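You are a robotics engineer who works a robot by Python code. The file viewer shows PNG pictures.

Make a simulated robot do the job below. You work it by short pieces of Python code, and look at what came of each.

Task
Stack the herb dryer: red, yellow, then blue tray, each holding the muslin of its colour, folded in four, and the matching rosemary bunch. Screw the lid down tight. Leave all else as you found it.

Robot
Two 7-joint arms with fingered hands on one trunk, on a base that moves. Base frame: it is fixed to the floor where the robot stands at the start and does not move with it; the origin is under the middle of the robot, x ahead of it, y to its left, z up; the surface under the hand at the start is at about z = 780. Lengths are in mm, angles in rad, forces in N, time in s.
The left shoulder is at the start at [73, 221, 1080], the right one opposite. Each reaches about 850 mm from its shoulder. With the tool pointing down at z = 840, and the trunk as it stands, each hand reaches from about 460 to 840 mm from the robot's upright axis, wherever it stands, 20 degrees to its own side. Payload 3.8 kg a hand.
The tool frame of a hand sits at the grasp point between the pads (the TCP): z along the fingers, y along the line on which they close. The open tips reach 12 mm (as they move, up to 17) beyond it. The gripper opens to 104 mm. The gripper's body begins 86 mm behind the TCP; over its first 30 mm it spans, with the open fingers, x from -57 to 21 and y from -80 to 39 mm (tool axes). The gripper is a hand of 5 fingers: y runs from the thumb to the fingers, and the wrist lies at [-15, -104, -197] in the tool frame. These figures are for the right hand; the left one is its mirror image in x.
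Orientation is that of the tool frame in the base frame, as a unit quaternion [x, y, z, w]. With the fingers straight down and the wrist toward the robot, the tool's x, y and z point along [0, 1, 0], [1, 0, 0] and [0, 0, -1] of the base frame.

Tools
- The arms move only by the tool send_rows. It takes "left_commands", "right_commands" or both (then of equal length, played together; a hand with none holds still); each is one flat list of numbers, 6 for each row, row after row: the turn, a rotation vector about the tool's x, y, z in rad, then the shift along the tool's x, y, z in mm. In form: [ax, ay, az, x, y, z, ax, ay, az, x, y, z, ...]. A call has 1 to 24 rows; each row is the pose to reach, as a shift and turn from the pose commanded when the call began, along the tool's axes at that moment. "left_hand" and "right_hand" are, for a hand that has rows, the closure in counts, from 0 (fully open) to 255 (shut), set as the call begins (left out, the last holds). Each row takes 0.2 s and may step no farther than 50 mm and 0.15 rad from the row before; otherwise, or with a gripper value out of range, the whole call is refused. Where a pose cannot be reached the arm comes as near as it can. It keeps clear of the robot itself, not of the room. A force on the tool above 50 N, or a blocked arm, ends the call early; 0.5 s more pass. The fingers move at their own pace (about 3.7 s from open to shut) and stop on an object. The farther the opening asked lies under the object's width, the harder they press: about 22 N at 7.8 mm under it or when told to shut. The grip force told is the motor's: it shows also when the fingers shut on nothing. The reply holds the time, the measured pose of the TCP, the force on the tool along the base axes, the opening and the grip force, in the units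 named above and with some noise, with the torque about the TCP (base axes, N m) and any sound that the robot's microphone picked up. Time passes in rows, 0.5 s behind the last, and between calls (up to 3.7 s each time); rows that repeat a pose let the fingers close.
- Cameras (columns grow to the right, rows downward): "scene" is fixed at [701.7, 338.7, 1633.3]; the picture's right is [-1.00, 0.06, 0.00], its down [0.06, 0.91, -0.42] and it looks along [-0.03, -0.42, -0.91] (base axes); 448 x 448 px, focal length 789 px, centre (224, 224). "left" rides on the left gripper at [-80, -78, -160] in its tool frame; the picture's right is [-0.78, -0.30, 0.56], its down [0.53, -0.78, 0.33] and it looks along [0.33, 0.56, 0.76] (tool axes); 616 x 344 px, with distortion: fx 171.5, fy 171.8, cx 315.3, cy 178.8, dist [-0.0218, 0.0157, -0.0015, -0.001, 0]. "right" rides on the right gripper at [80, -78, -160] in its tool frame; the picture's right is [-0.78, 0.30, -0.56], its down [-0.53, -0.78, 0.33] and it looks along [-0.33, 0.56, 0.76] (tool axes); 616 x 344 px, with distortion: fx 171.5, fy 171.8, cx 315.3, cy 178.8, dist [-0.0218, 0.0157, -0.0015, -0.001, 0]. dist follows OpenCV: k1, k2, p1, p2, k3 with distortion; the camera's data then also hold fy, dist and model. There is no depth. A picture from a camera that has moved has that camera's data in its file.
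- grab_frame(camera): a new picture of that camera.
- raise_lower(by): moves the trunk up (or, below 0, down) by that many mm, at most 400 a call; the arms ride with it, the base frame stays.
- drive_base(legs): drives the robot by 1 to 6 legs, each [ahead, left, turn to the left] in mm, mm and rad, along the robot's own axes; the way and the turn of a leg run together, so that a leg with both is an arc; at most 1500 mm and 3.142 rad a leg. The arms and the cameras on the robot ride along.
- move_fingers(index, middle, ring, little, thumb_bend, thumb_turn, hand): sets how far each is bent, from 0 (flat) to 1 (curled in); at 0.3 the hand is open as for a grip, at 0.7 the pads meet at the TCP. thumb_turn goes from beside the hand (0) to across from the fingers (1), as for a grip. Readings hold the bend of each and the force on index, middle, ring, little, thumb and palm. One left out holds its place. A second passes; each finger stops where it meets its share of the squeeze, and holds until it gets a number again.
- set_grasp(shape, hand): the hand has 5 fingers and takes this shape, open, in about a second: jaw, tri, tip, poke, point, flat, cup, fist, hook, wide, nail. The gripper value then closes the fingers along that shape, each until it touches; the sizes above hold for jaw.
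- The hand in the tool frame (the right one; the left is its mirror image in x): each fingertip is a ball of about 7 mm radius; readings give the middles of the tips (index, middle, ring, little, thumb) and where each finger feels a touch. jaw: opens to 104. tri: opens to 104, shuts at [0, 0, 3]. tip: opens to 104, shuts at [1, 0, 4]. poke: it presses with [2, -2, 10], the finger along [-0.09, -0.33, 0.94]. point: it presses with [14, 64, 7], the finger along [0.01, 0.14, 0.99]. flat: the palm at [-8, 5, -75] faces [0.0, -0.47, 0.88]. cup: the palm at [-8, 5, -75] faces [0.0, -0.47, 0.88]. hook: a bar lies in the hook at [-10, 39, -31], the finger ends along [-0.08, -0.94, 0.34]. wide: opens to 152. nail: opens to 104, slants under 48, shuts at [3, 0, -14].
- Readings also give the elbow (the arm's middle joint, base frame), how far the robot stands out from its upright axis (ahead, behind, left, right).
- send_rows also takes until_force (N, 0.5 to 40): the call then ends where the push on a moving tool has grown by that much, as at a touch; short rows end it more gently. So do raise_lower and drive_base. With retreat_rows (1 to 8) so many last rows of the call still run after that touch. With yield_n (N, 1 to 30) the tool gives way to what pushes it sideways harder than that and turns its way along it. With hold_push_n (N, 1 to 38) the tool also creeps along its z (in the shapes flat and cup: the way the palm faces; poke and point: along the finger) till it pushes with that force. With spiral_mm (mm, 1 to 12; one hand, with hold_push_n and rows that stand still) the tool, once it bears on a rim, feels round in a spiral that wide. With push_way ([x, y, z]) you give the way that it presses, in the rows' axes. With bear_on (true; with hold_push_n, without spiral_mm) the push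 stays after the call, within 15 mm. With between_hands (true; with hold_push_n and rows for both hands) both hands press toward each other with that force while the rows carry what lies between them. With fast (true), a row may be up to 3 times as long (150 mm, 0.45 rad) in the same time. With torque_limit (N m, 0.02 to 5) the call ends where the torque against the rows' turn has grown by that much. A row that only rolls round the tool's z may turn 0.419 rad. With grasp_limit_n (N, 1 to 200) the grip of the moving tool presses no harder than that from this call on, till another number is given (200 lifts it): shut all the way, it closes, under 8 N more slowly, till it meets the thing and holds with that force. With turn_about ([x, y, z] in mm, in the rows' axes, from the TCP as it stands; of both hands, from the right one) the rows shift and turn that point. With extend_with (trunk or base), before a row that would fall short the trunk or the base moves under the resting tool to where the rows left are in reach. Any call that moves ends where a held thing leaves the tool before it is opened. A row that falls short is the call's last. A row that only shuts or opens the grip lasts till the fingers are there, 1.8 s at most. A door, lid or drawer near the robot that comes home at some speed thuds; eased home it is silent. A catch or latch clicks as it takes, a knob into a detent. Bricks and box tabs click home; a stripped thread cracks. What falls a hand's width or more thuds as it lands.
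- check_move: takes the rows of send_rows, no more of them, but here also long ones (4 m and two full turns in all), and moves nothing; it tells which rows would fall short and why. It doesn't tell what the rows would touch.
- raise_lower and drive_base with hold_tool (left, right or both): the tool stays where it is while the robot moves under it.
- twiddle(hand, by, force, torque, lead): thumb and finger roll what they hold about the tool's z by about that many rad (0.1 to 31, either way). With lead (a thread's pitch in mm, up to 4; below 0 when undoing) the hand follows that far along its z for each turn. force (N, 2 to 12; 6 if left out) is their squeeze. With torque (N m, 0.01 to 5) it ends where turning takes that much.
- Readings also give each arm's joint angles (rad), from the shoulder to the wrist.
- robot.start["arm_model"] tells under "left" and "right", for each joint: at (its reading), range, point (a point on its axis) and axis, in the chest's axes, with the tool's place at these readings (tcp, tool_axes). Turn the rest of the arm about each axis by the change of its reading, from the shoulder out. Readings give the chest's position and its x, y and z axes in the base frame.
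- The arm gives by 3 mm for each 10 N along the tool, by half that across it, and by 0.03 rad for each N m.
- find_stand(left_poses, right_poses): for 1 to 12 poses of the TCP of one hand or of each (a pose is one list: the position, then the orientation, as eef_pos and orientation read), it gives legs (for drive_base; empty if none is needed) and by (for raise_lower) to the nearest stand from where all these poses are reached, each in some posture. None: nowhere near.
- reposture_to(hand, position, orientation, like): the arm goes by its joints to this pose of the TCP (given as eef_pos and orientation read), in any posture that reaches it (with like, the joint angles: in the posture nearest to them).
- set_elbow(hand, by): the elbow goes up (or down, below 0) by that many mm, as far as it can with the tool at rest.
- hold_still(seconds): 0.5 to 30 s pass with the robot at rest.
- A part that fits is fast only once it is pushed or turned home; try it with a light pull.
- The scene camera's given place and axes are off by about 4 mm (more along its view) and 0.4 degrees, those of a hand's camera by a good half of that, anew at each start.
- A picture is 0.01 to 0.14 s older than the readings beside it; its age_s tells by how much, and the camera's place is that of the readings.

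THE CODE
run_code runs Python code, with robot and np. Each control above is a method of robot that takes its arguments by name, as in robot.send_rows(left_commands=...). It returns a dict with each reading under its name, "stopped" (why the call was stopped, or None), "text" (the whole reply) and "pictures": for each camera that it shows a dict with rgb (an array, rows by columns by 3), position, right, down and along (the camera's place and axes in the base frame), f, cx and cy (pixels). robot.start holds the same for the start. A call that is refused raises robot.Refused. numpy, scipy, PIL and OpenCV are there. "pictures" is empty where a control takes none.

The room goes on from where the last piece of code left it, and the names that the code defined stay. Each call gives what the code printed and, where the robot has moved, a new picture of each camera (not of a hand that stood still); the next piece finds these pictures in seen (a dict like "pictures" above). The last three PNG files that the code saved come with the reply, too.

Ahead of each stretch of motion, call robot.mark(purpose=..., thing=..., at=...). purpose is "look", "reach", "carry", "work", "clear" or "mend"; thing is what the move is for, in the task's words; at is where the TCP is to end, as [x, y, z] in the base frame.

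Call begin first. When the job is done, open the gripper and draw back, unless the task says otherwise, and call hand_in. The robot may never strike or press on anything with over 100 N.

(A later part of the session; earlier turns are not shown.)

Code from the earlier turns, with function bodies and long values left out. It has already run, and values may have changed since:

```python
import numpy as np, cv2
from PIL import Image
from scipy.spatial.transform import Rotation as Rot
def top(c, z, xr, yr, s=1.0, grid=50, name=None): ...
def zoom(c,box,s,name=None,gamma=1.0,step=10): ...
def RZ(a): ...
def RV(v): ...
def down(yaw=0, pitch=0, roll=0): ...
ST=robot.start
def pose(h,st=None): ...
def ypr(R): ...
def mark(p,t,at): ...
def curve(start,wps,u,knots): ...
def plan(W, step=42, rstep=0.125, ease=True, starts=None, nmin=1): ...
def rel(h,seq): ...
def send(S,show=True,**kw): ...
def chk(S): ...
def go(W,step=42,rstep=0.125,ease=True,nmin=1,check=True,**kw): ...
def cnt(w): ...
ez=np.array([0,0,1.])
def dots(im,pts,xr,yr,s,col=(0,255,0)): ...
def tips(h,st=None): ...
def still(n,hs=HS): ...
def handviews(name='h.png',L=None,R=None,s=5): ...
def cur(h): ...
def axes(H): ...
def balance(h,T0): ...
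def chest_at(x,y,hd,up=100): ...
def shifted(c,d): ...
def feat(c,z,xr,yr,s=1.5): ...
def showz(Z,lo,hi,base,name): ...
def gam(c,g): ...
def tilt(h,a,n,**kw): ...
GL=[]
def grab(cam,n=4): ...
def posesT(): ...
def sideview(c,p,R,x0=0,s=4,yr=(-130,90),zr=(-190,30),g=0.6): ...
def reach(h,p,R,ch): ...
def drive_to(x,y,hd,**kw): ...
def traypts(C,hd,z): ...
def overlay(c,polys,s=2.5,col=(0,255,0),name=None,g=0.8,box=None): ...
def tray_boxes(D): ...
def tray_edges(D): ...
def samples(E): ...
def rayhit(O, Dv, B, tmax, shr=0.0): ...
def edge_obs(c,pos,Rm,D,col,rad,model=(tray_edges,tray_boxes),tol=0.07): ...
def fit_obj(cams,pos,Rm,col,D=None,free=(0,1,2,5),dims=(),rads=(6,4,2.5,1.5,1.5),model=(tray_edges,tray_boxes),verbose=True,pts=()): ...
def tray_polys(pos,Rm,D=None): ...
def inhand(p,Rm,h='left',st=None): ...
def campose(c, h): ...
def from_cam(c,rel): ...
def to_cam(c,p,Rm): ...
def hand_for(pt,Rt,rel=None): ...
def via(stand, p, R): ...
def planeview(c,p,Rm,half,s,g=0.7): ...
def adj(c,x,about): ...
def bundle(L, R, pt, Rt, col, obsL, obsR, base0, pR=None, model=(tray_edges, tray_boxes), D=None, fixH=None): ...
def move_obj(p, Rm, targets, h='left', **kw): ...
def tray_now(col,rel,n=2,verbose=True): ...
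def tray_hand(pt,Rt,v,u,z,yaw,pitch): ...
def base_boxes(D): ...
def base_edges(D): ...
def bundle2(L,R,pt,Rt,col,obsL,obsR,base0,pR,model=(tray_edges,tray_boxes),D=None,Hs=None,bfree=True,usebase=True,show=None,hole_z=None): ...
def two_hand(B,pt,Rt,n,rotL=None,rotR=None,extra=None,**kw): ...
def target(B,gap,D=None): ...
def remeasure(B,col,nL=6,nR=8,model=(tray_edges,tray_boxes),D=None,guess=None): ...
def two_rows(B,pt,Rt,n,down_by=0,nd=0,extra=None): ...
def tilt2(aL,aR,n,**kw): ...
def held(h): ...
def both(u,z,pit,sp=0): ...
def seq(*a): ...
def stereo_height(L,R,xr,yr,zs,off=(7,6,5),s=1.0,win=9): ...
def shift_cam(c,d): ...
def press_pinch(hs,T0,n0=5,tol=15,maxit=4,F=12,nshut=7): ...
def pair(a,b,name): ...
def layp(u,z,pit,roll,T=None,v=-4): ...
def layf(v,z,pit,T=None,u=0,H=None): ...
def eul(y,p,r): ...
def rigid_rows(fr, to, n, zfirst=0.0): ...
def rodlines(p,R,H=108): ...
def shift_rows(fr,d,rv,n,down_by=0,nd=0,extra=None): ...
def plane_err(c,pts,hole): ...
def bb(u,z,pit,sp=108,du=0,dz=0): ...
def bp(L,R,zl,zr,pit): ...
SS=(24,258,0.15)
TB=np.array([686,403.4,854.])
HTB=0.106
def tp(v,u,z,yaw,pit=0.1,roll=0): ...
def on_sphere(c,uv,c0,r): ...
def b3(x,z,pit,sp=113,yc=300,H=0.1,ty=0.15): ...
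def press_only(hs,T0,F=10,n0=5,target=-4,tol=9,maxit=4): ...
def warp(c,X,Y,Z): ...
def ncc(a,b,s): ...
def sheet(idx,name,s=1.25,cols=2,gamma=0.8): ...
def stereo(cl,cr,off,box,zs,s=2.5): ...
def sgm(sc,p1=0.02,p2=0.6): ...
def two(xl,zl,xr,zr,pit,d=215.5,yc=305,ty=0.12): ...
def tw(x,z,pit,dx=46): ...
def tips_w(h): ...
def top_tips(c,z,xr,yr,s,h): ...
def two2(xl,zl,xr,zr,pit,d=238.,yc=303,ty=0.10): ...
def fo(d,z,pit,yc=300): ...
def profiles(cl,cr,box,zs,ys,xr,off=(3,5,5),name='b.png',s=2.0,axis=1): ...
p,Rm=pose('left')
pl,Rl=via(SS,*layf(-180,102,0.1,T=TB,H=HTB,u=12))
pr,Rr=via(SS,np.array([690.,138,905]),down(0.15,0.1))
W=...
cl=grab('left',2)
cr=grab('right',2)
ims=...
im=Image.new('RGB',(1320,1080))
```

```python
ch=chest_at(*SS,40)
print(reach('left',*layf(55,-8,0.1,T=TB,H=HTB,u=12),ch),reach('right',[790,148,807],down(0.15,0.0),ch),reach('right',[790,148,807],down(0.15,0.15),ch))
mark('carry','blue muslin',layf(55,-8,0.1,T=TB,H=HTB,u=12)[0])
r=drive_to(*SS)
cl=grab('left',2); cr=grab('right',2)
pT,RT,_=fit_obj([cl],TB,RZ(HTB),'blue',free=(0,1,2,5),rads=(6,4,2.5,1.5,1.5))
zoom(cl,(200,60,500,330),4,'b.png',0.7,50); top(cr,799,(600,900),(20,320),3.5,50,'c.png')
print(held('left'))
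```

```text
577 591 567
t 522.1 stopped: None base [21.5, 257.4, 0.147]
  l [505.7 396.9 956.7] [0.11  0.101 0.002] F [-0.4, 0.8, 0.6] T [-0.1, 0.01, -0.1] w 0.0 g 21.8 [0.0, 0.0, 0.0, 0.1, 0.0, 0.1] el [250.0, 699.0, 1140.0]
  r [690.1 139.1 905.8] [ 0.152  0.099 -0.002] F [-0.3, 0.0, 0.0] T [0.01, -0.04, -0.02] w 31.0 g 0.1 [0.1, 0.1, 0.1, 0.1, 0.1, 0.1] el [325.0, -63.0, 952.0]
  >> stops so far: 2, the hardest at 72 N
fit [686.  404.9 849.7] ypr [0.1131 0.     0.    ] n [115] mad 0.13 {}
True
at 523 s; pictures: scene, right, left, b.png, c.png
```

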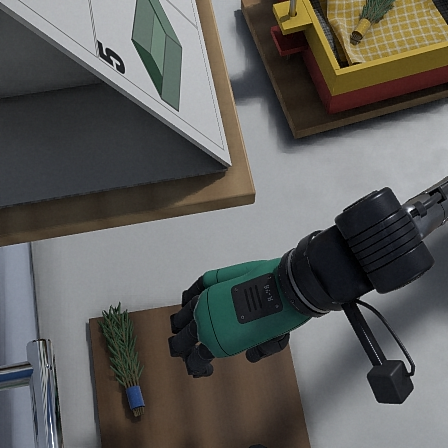

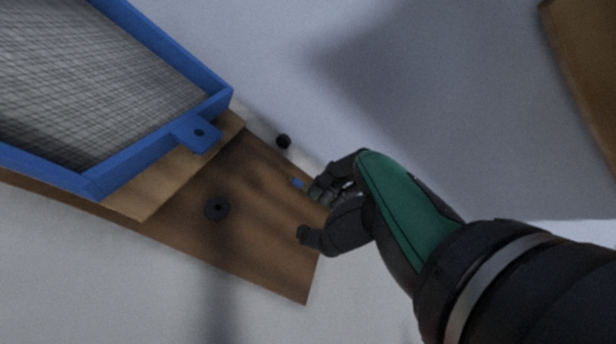

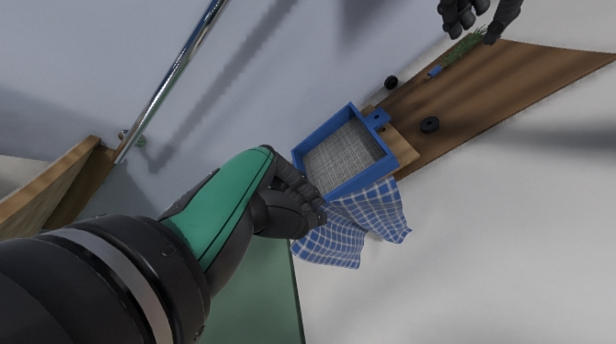

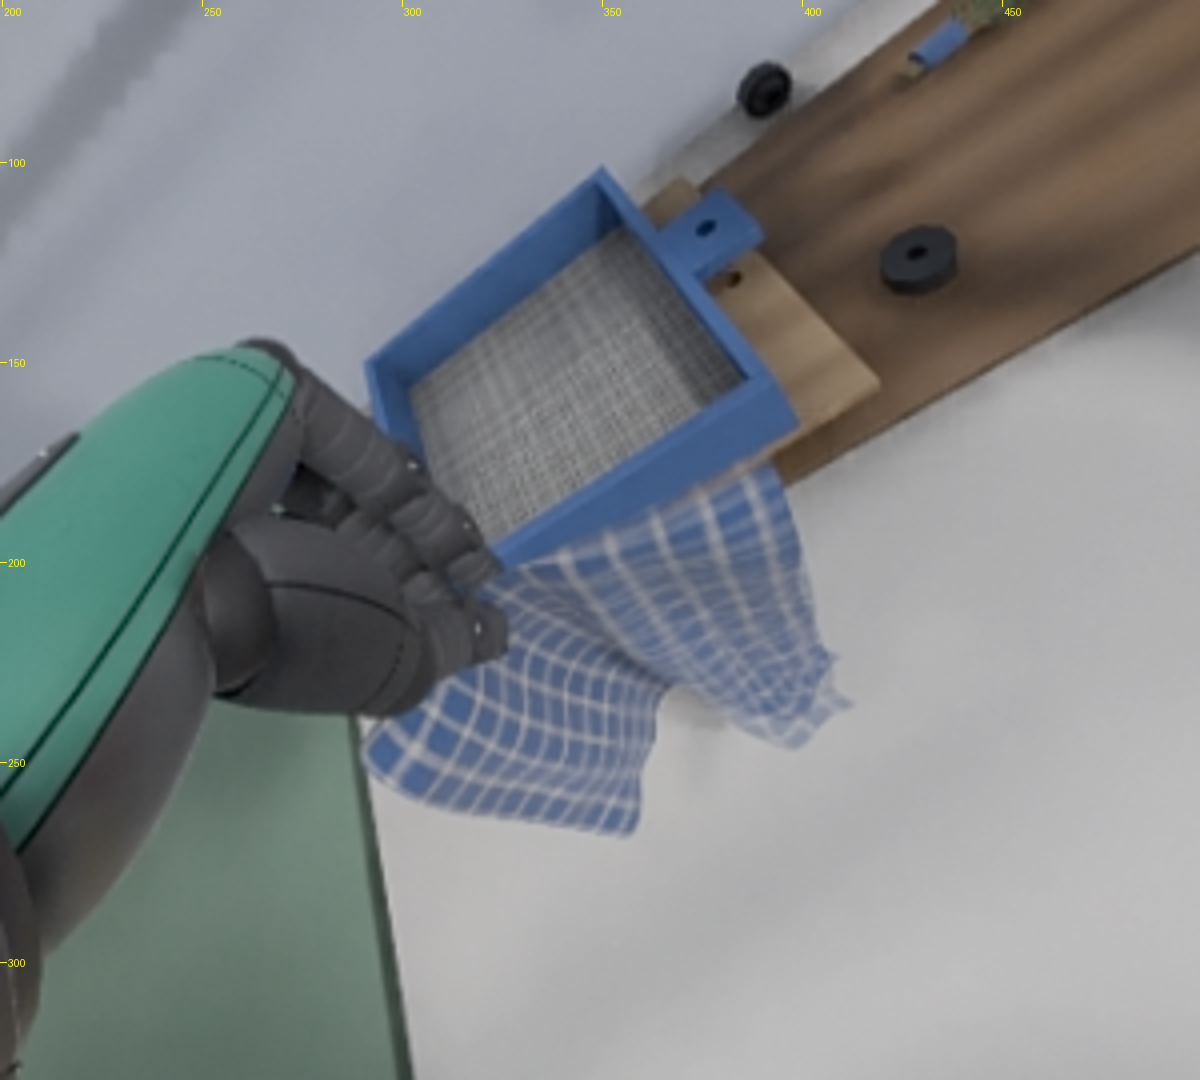

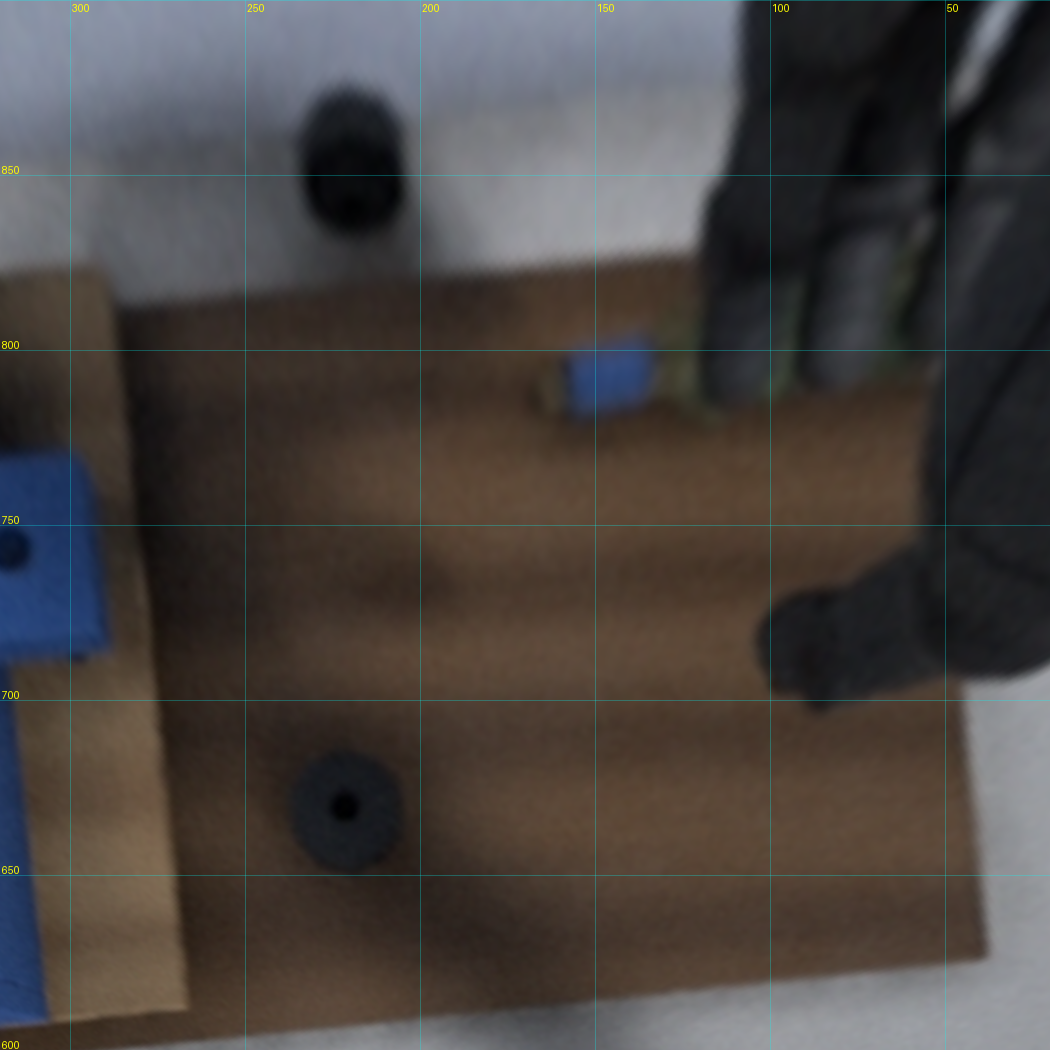

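```python
TBn=np.array([686,404.2,853.]); HBn=0.11
def lb(v,z,p=0.1,u=12): return layf(v,z,p,T=TBn,H=HBn,u=u)
pr,Rr=cur('right'); tg=np.array([790.,146,846])
W={'left':[lb(-100,82),lb(-40,58),lb(15,30),lb(42,8)],
   'right':[(pr+(tg-pr)*t,down(0.15,0.1-0.04*t)) for t in (0.33,0.6,0.86,1)]}
mark('carry','blue muslin',lb(55,-8)[0])
r=go(W,step=18)
print(held('left'))
cl=grab('left',2); cr=grab('right',2)
zoom(cl,(230,90,520,344),4,'b.png',0.7,50); top(cr,799,(720,860),(60,240),6,10,'c.png'); top(cl,820,(570,800),(290,520),4,50,'a.png')
```

```text
check: every row is in reach
t 527.3 stopped: None base [21.3, 257.5, 0.147]
  l [727.2 420.  861. ] [ 0.108  0.098 -0.001] F [-0.2, 0.7, 0.7] T [-0.08, 0.05, -0.08] w 0.0 g 22.3 [0.1, 0.0, 0.0, 0.0, 0.0, 0.0] el [322.0, 589.0, 1088.8]
  r [790.  146.1 845.7] [0.154 0.06  0.001] F [-0.4, 0.0, 0.3] T [0.0, -0.04, -0.02] w 31.0 g 0.0 [0.1, 0.1, 0.0, 0.0, 0.0, 0.0] el [370.8, 4.9, 986.9]
  >> left joints allow a turn about the tool's z of: [1.047, -0.873]
  >> right joints allow a turn about the tool's z of: [1.047, -0.698]
  >> stops so far: 2, the hardest at 72 N
True
at 527 s; pictures: scene, right, left, b.png, c.png, a.png
```

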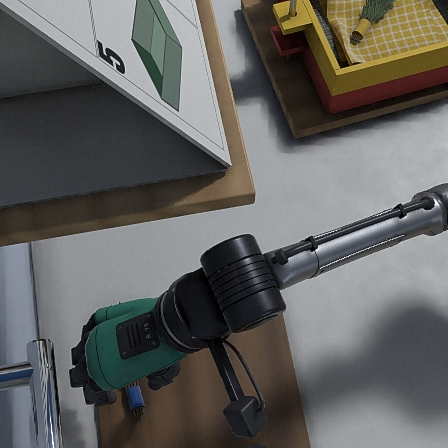

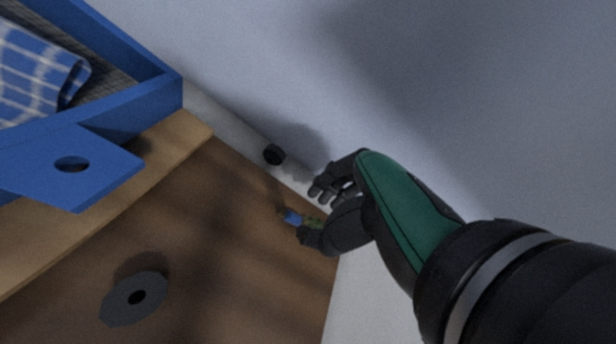

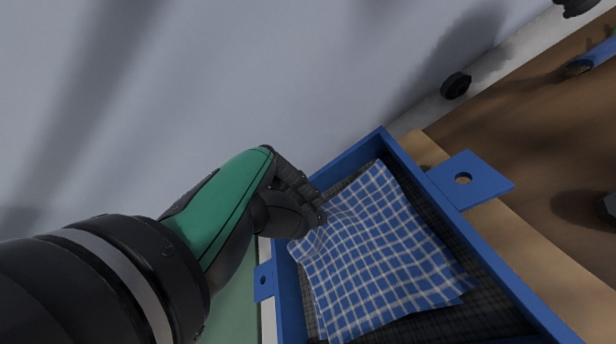

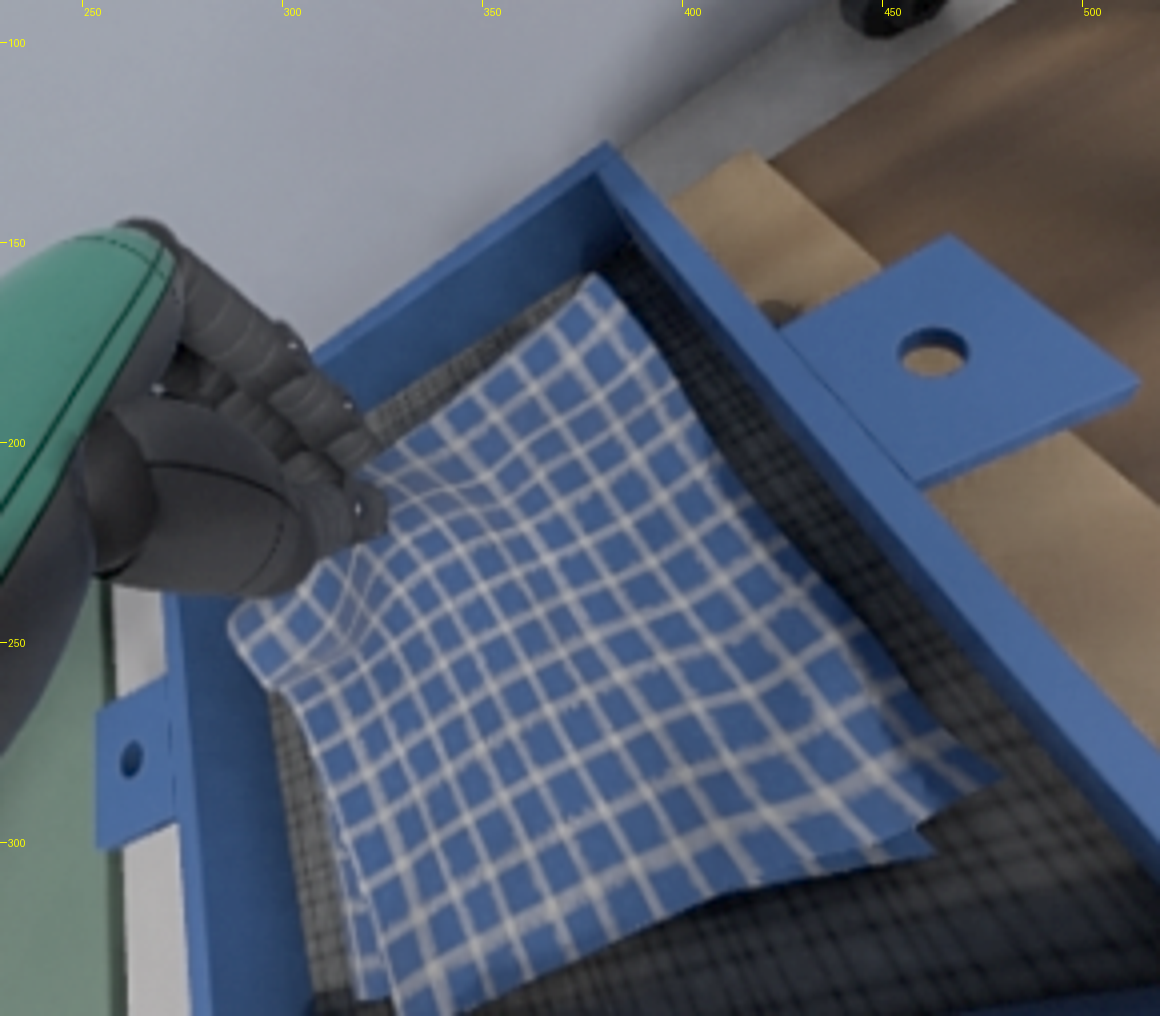

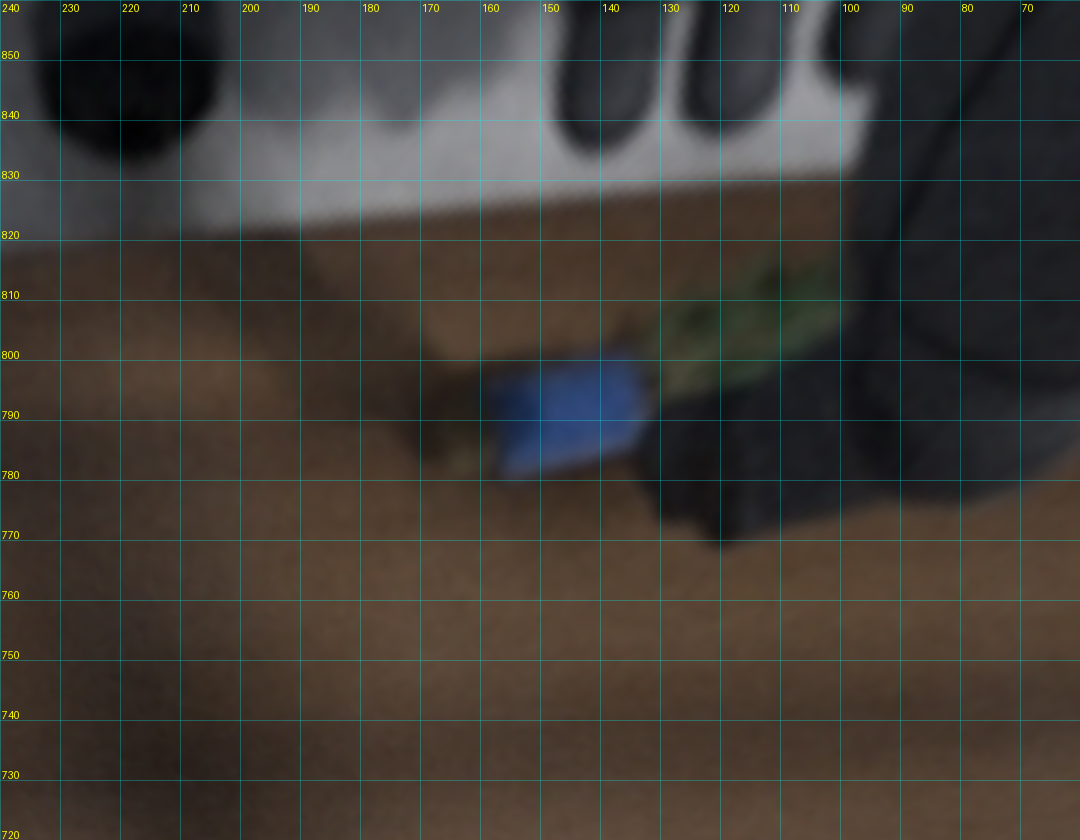

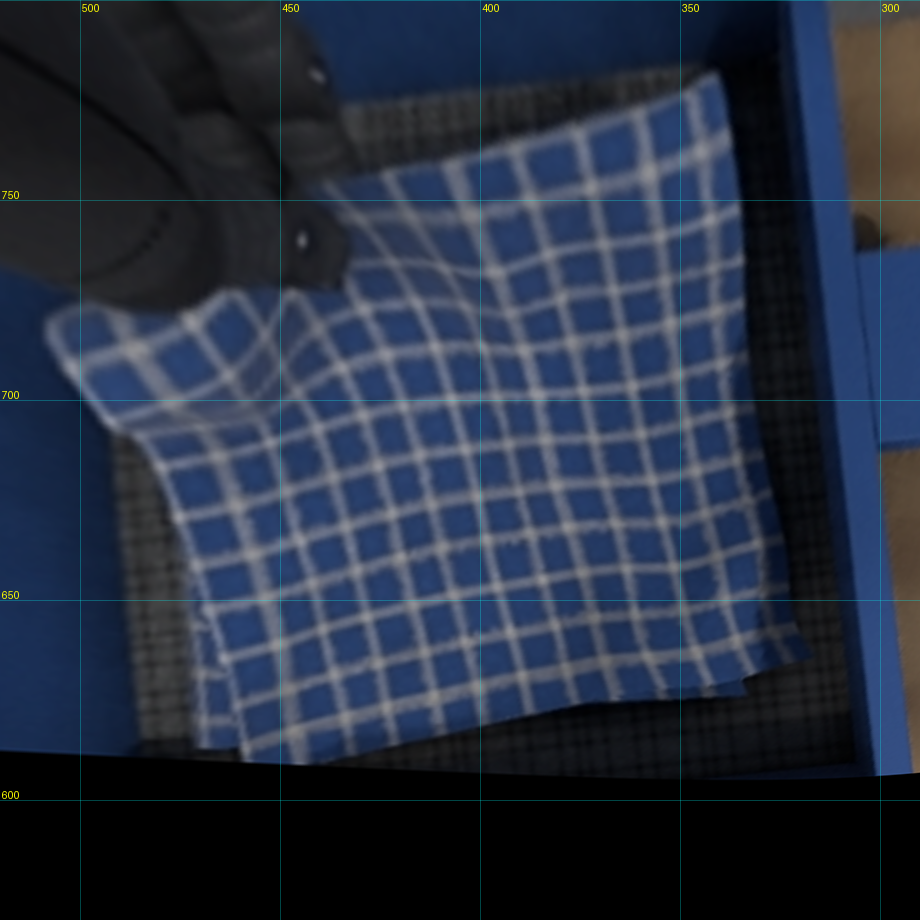

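```python
mark('carry','blue muslin',lb(54,-12)[0])
r=send({'left':[lb(45,3),lb(50,-5),lb(53,-11),lb(54,-12)]})
if not r['stopped']:
    pl,Rl=cur('left'); pr,Rr=cur('right')
    S1=[(pl+ez*z,Rl) for z in (0,0,1,4,10)]
    S2=plan({'left':[(pl+[-8,0,48],Rl),(np.array([660.,432,935]),down(0.1,0.15)),(np.array([560.,462,955]),down(0.08,0.2)),(np.array([485.,490,960]),down(0.05,0.2))]},step=34,starts={'left':S1[-1]})['left']
    SL=S1+S2; n=len(SL); tg=np.array([790.5,146.5,807.5])
    ts=np.clip((np.arange(1,n+1)-4)/(n-4),0,1); ts=ts*ts*(3-2*ts)
    SR=[(pr+(tg-pr)*t,down(0.16,0.06-0.05*t)) for t in ts]
    mark('reach','blue rosemary bunch',tg)
    if chk({'left':SL,'right':SR}): r=send({'left':SL,'right':SR},left_hand=cnt(27))
cl=grab('left',2); cr=grab('right',2)
top(cl,820,(570,800),(290,520),4,50,'a.png'); top_tips(cr,800,(740,840),(100,200),8,'right').save('b.png')
```

```text
t 528.4 stopped: None base [21.3, 257.5, 0.147]
  l [737.8 421.6 840.6] [ 0.108  0.098 -0.001] F [-0.2, 1.0, 0.7] T [-0.11, 0.03, -0.12] w 0.0 g 22.0 [0.0, 0.0, 0.0, 0.0, 0.1, 0.1] el [325.9, 575.1, 1079.0]
  >> left joints allow a turn about the tool's z of: [0.873, -0.873]
  >> stops so far: 2, the hardest at 72 N
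check: every row is in reach
t 532.2 stopped: None base [21.4, 257.5, 0.147]
  l [484.6 488.7 959.4] [0.054 0.199 0.   ] F [-0.1, 0.5, 0.9] T [-0.04, 0.06, -0.07] w 26.9 g 0.0 [0.0, 0.0, 0.1, 0.0, 0.0, 0.1] el [148.0, 762.1, 1130.8]
  r [791.2 146.3 807. ] [0.156 0.013 0.003] F [-0.6, -0.1, -0.2] T [0.02, -0.1, -0.02] w 31.0 g 0.1 [0.0, 0.1, 0.0, 0.0, 0.0, 0.0] el [373.2, 17.9, 987.0]
  >> left joints allow a turn about the tool's z of: [4.014, -1.745]
  >> right joints allow a turn about the tool's z of: [0.873, -0.524]
  >> stops so far: 2, the hardest at 72 N
at 532 s; pictures: scene, right, left, a.png, b.png
```

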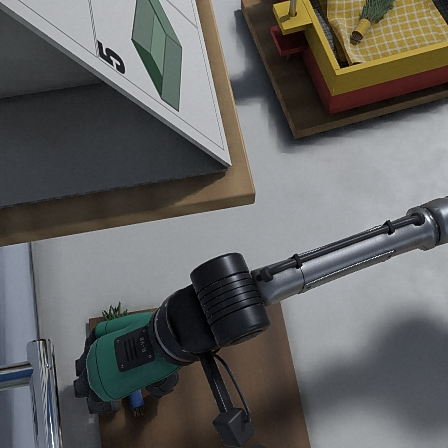

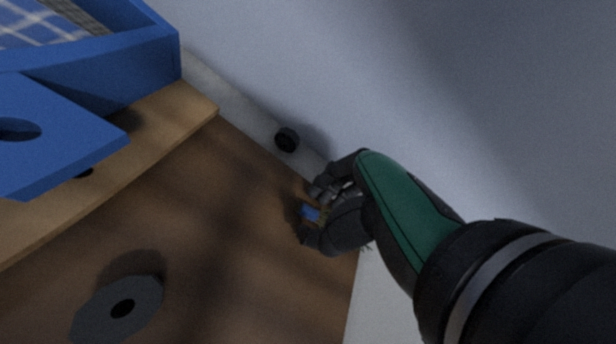

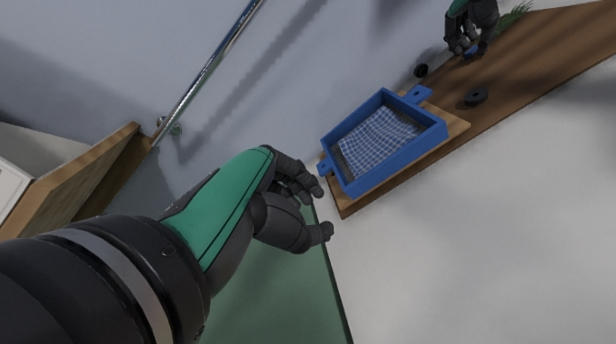

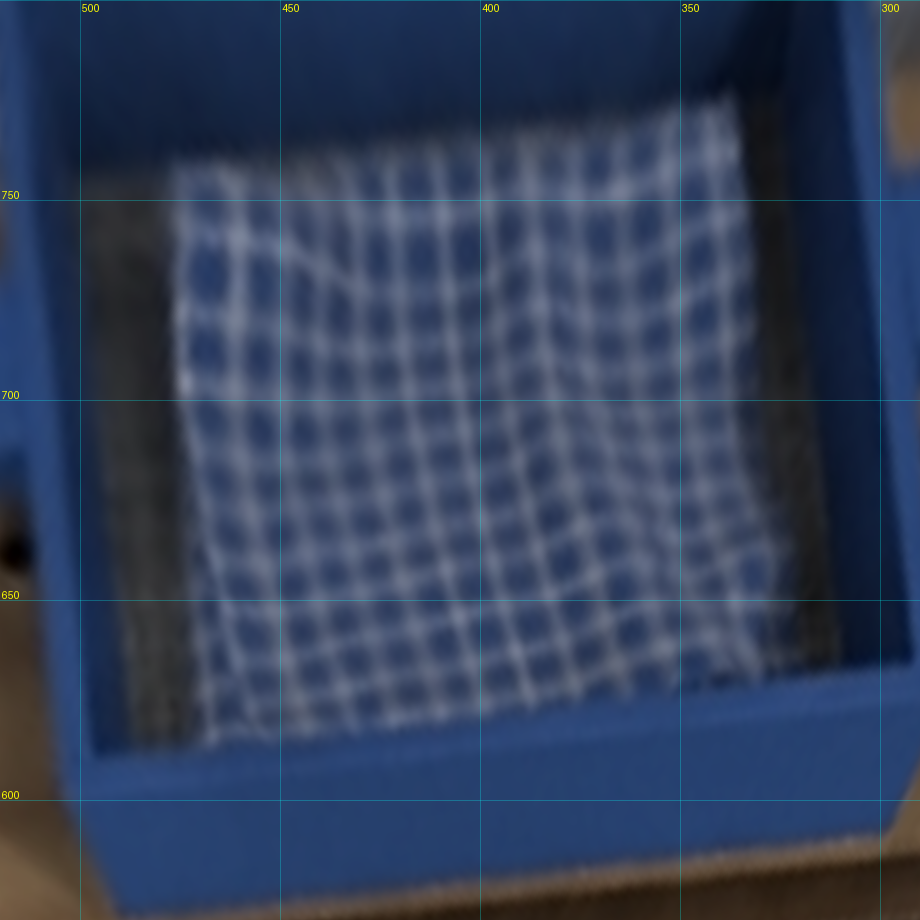

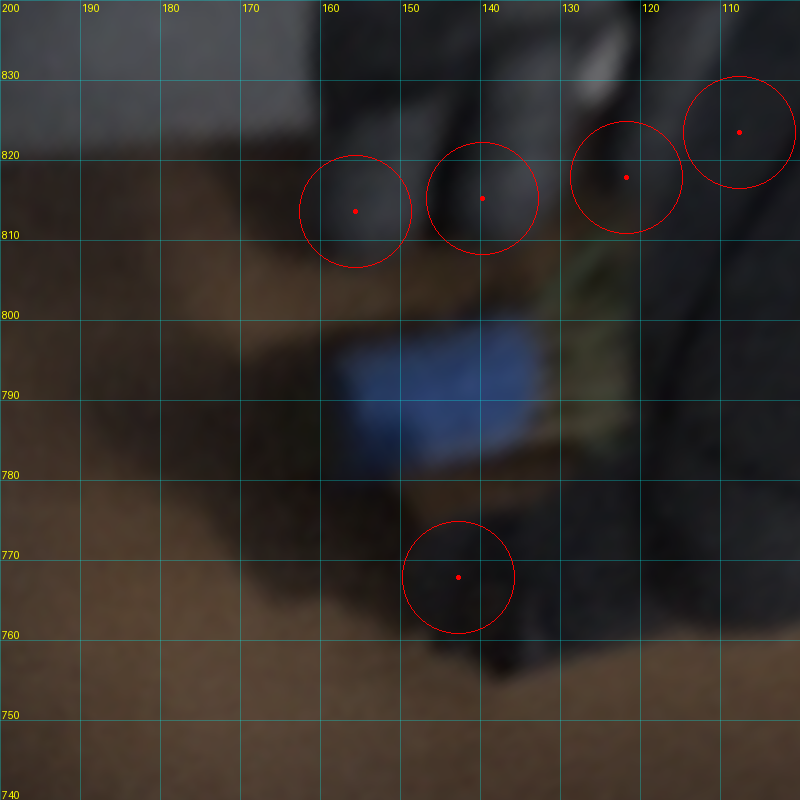

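```python
mark('reach','blue rosemary bunch',[791,146,804])
r=send(still(3,('right',)),hold_push_n=3)
if not r['stopped']:
    r=send(still(7,('right',)),hold_push_n=3,right_hand=255,grasp_limit_n=12)
    if not r['stopped']:
        mark('carry','blue rosemary bunch',[672,443,845])
        p,Rm=pose('right'); r=send({'right':[(p+ez*z,Rm) for z in (3,8,16,28,42)]})
print(ST['right_fingertips'])
cl=grab('left',2); cr=grab('right',2)
zoom(cl,(400,0,580,110),6,'a.png',0.7,20); zoom(cr,(250,150,420,300),6,'b.png',0.5,20)
```

```text
t 533.2 stopped: None base [21.3, 257.5, 0.147]
  r [790.6 146.6 804.3] [0.156 0.013 0.003] F [0.0, 0.1, 1.3] T [-0.05, 0.01, -0.03] w 31.0 g 0.1 [0.0, 0.0, 0.0, 0.0, 1.3, 0.0] el [373.1, 18.1, 986.1]
  >> right joints allow a turn about the tool's z of: [0.873, -0.524]
  >> stops so far: 2, the hardest at 72 N
t 535.9 stopped: None base [21.3, 257.5, 0.147]
  r [790.6 147.  804.2] [0.156 0.013 0.003] F [-0.9, 0.3, 3.1] T [0.02, -0.04, -0.02] w 8.2 g 11.7 [8.2, 2.9, 0.9, 0.1, 10.8, 0.0] el [373.2, 19.1, 985.8]
  >> right joints allow a turn about the tool's z of: [0.873, -0.524]
  >> stops so far: 2, the hardest at 72 N
t 537.4 stopped: None base [21.3, 257.5, 0.147]
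  r [790.9 146.6 845. ] [0.156 0.013 0.003] F [-0.1, 0.6, 0.0] T [-0.06, -0.02, -0.06] w 8.0 g 11.7 [6.6, 3.1, 0.5, 0.1, 9.9, 0.0] el [376.9, 13.9, 996.1]
  >> right joints allow a turn about the tool's z of: [0.873, -0.698]
  >> stops so far: 2, the hardest at 72 N
[[4.4, 10.3, 4.4], [-10.8, 8.8, 4.3], [-27.8, 11.1, -0.8], [-42.1, 6.5, -11.7], [0.2, -15.5, 2.7]]
at 537 s; pictures: scene, right, a.png, b.png
```

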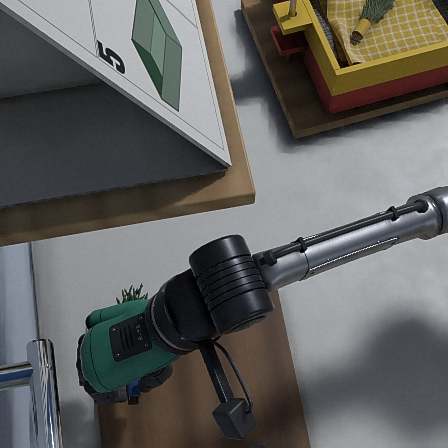

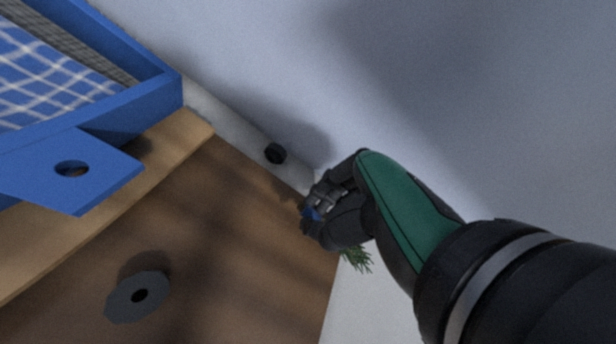

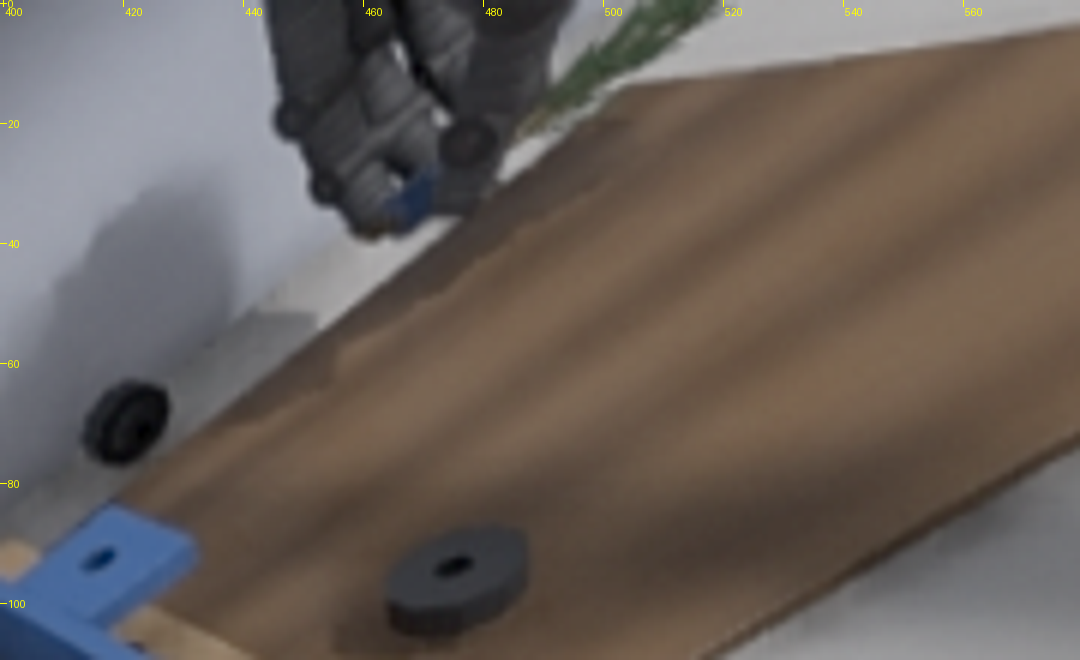

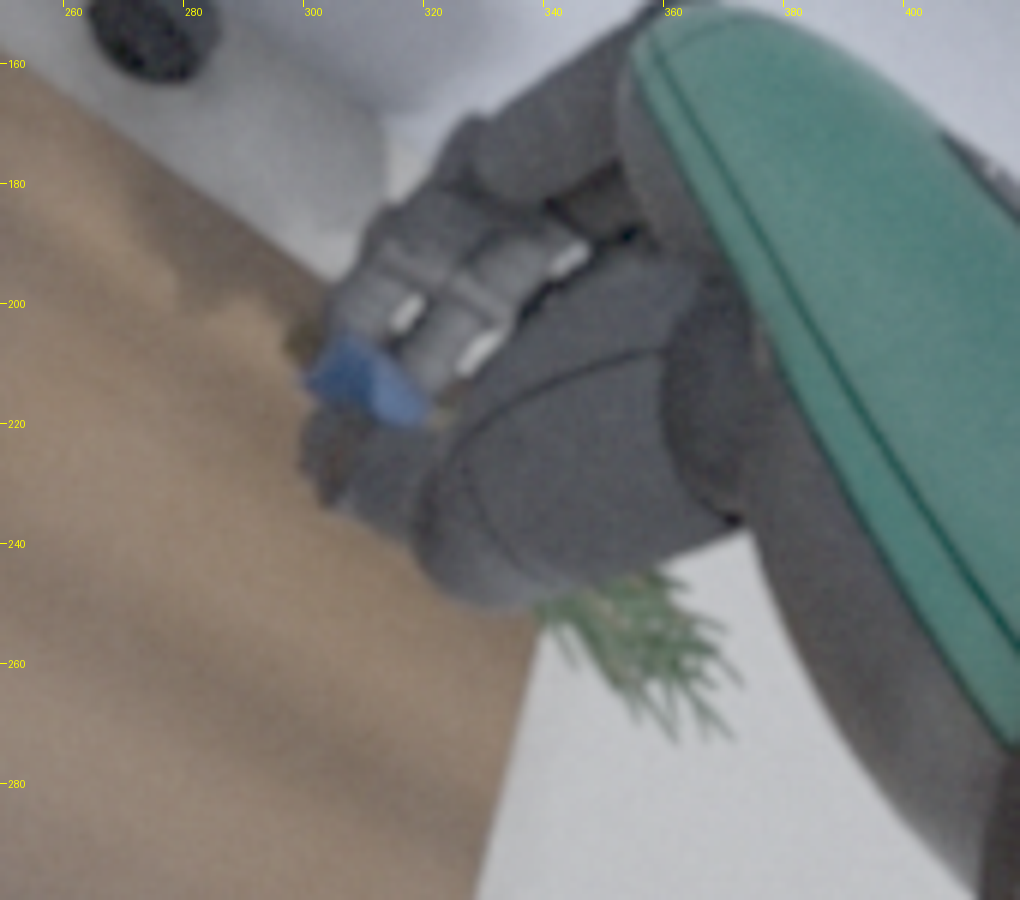

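```python
q,Q,_=fit_obj([cr],[691.5,404.7,860],RZ(0.11),'blue',free=(0,1,2,5),rads=(8,6,4,2.5,1.5,1.5))
tg=np.array([672.5,442.5,846])
W={'right':[(np.array([770.,178,893]),down(0.28,0.08)),(np.array([712.,285,925]),down(0.6,0.16)),(np.array([678.,412,918]),down(0.9,0.2)),(tg+ez*38,down(0.95,0.2)),(tg,down(0.95,0.2))]}
mark('carry','blue rosemary bunch',tg)
r=go(W,step=30,rstep=0.11)
cl=grab('left',2); cr=grab('right',2)
zoom(cl,(300,40,480,220),6,'a.png',0.7,20); zoom(cr,(150,80,500,344),3.5,'b.png',0.6,20)
```

```text
fit [694.8 405.5 859.5] ypr [0.109 0.    0.   ] n [46] mad 0.08 {}
check: every row is in reach
t 541.5 stopped: None base [21.3, 257.5, 0.147]
  r [672.6 441.8 844.7] [0.952 0.191 0.002] F [-0.2, -0.1, -0.3] T [0.04, -0.04, -0.03] w 8.6 g 11.6 [6.9, 2.8, 0.8, 0.1, 10.1, 0.0] el [362.0, 98.9, 974.9]
  >> right joints allow a turn about the tool's z of: [1.571, -0.524]
  >> stops so far: 2, the hardest at 72 N
at 542 s; pictures: scene, right, a.png, b.png
```

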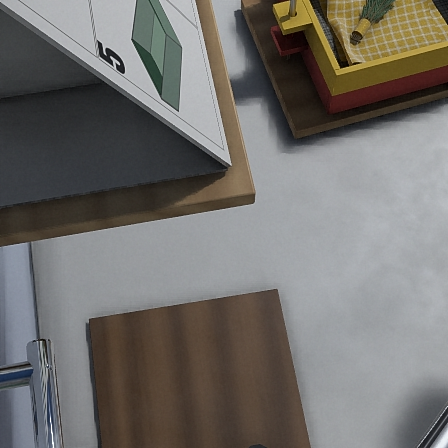

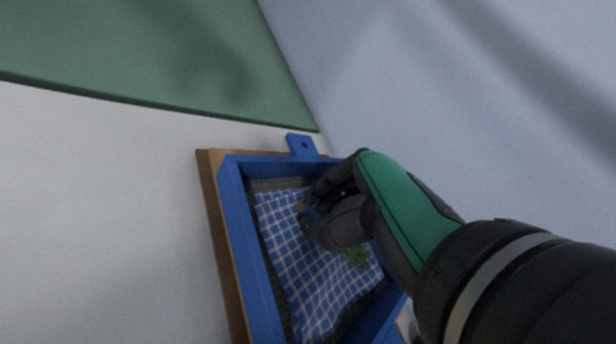

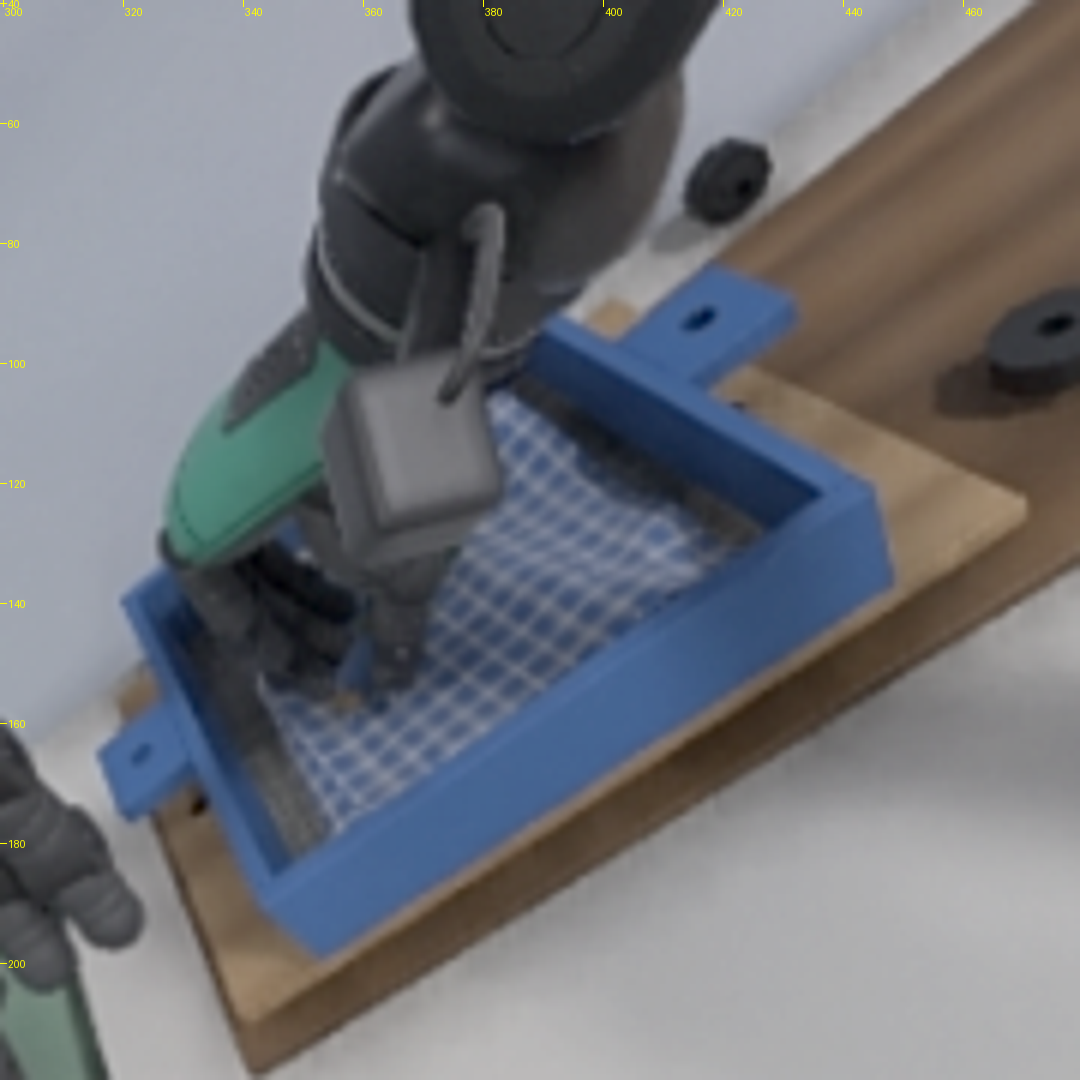

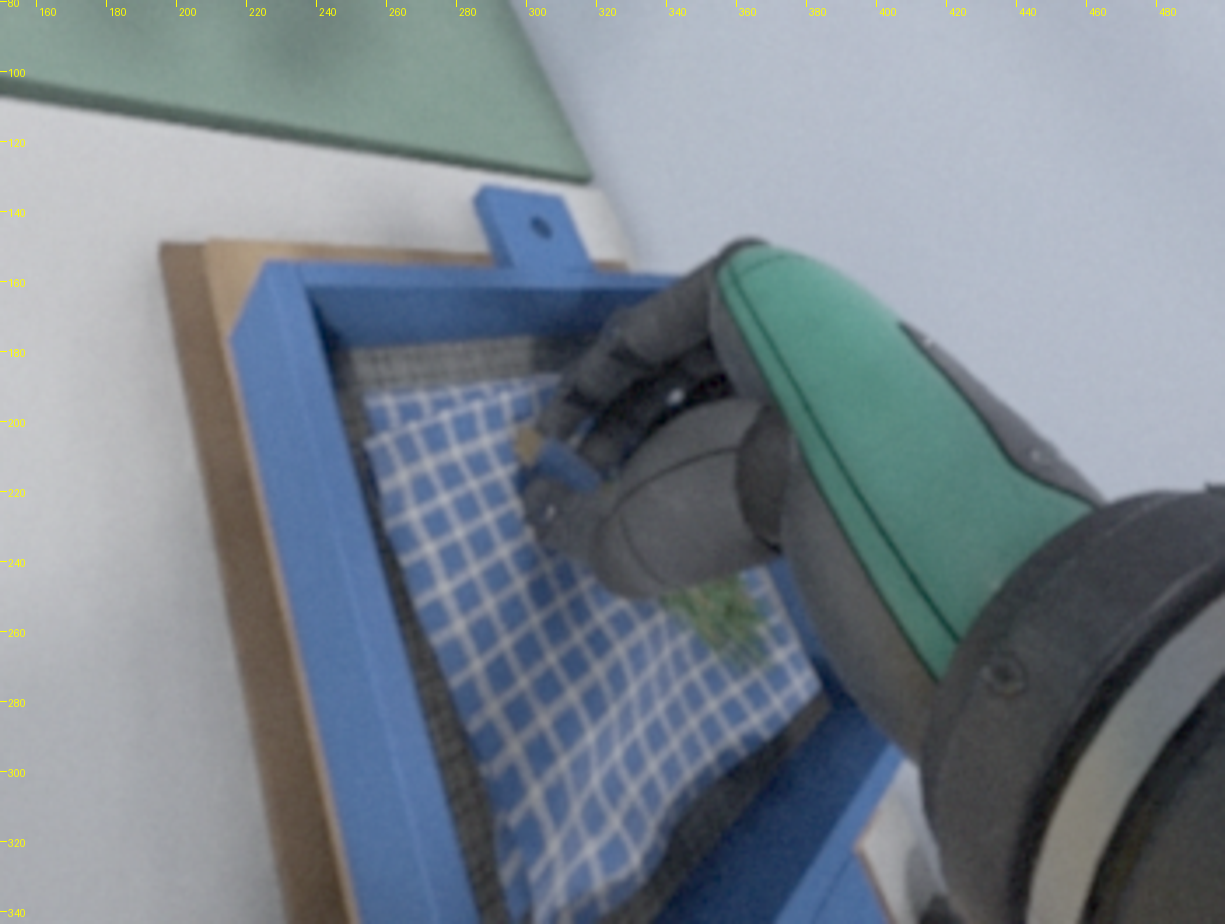

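```python
pT,RT=np.array([686,404.2,852.]),RZ(0.11)
pr,Rr=cur('right'); pl,Rl=cur('left')
mark('clear','blue rosemary bunch',[655,245,945])
S1=[(pr+ez*z,Rr) for z in (0,0,0.5,3,9)]
S2=plan({'right':[(pr+[0,-4,48],Rr),(np.array([664.,380,930]),down(0.98,0.22)),(np.array([655.,245,945]),down(1.07,0.25))]},step=32,starts={'right':S1[-1]})['right']
SR=S1+S2+[S2[-1]]*3; n=len(SR)
tl,Tl=tray_hand(pT,RT,-95.4,-3,32,0,0.4); print(tl,ypr(Tl),n)
ts=np.clip((np.arange(1,n+1)-8)/(n-8),0,1); ts=ts*ts*(3-2*ts)*0.5+ts*0.5
rv=Rot.from_matrix(Rl.T@Tl).as_rotvec()
SL=[(pl+(tl-pl)*t+ez*14*np.sin(np.pi*t),Rl@RV(rv*t)) for t in ts]
if chk({'left':SL,'right':SR}): r=send({'left':SL,'right':SR},right_hand=cnt(30),grasp_limit_n=200)
cl=grab('left',3); cr=grab('right',3)
pT,RT,_=fit_obj([cl],pT,RT,'blue',free=(0,1,2,5),rads=(6,4,2.5,1.5,1.5)); q,Q,_=fit_obj([cr],[693,405,860],RT,'blue',free=(0,1,2,5),rads=(8,6,4,2.5,1.5,1.5))
top(cr,828,(570,810),(240,530),4,50,'a.png'); zoom(cl,(250,40,560,300),4,'b.png',0.7,20)
```

```text
[591.50592316 390.74528181 884.        ] [0.11 0.4  0.  ] 17
check: every row is in reach
t 546.4 stopped: None base [21.3, 257.5, 0.147]
  l [592.1 390.7 884.1] [0.102 0.402 0.008] F [-0.3, 0.6, 1.0] T [-0.05, 0.07, -0.08] w 26.9 g 0.1 [0.1, 0.0, 0.0, 0.0, 0.0, 0.0] el [270.0, 675.0, 1085.0]
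  r [654.1 244.6 944.9] [ 1.072  0.253 -0.002] F [-0.2, 0.1, 0.0] T [0.0, -0.03, -0.03] w 28.1 g 0.1 [0.0, 0.1, 0.0, 0.0, 0.0, 0.0] el [341.9, -50.8, 967.9]
  >> left joints allow a turn about the tool's z of: [1.047, -1.745]
  >> right joints allow a turn about the tool's z of: [1.92, -1.571]
  >> stops so far: 2, the hardest at 72 N
fit [684.7 405.4 850.3] ypr [0.1117 0.     0.    ] n [110] mad 0.12 {}
fit [691.6 405.3 861.6] ypr [0.0991 0.     0.    ] n [129] mad 0.18 {}
at 546 s; pictures: scene, right, left, a.png, b.png
```

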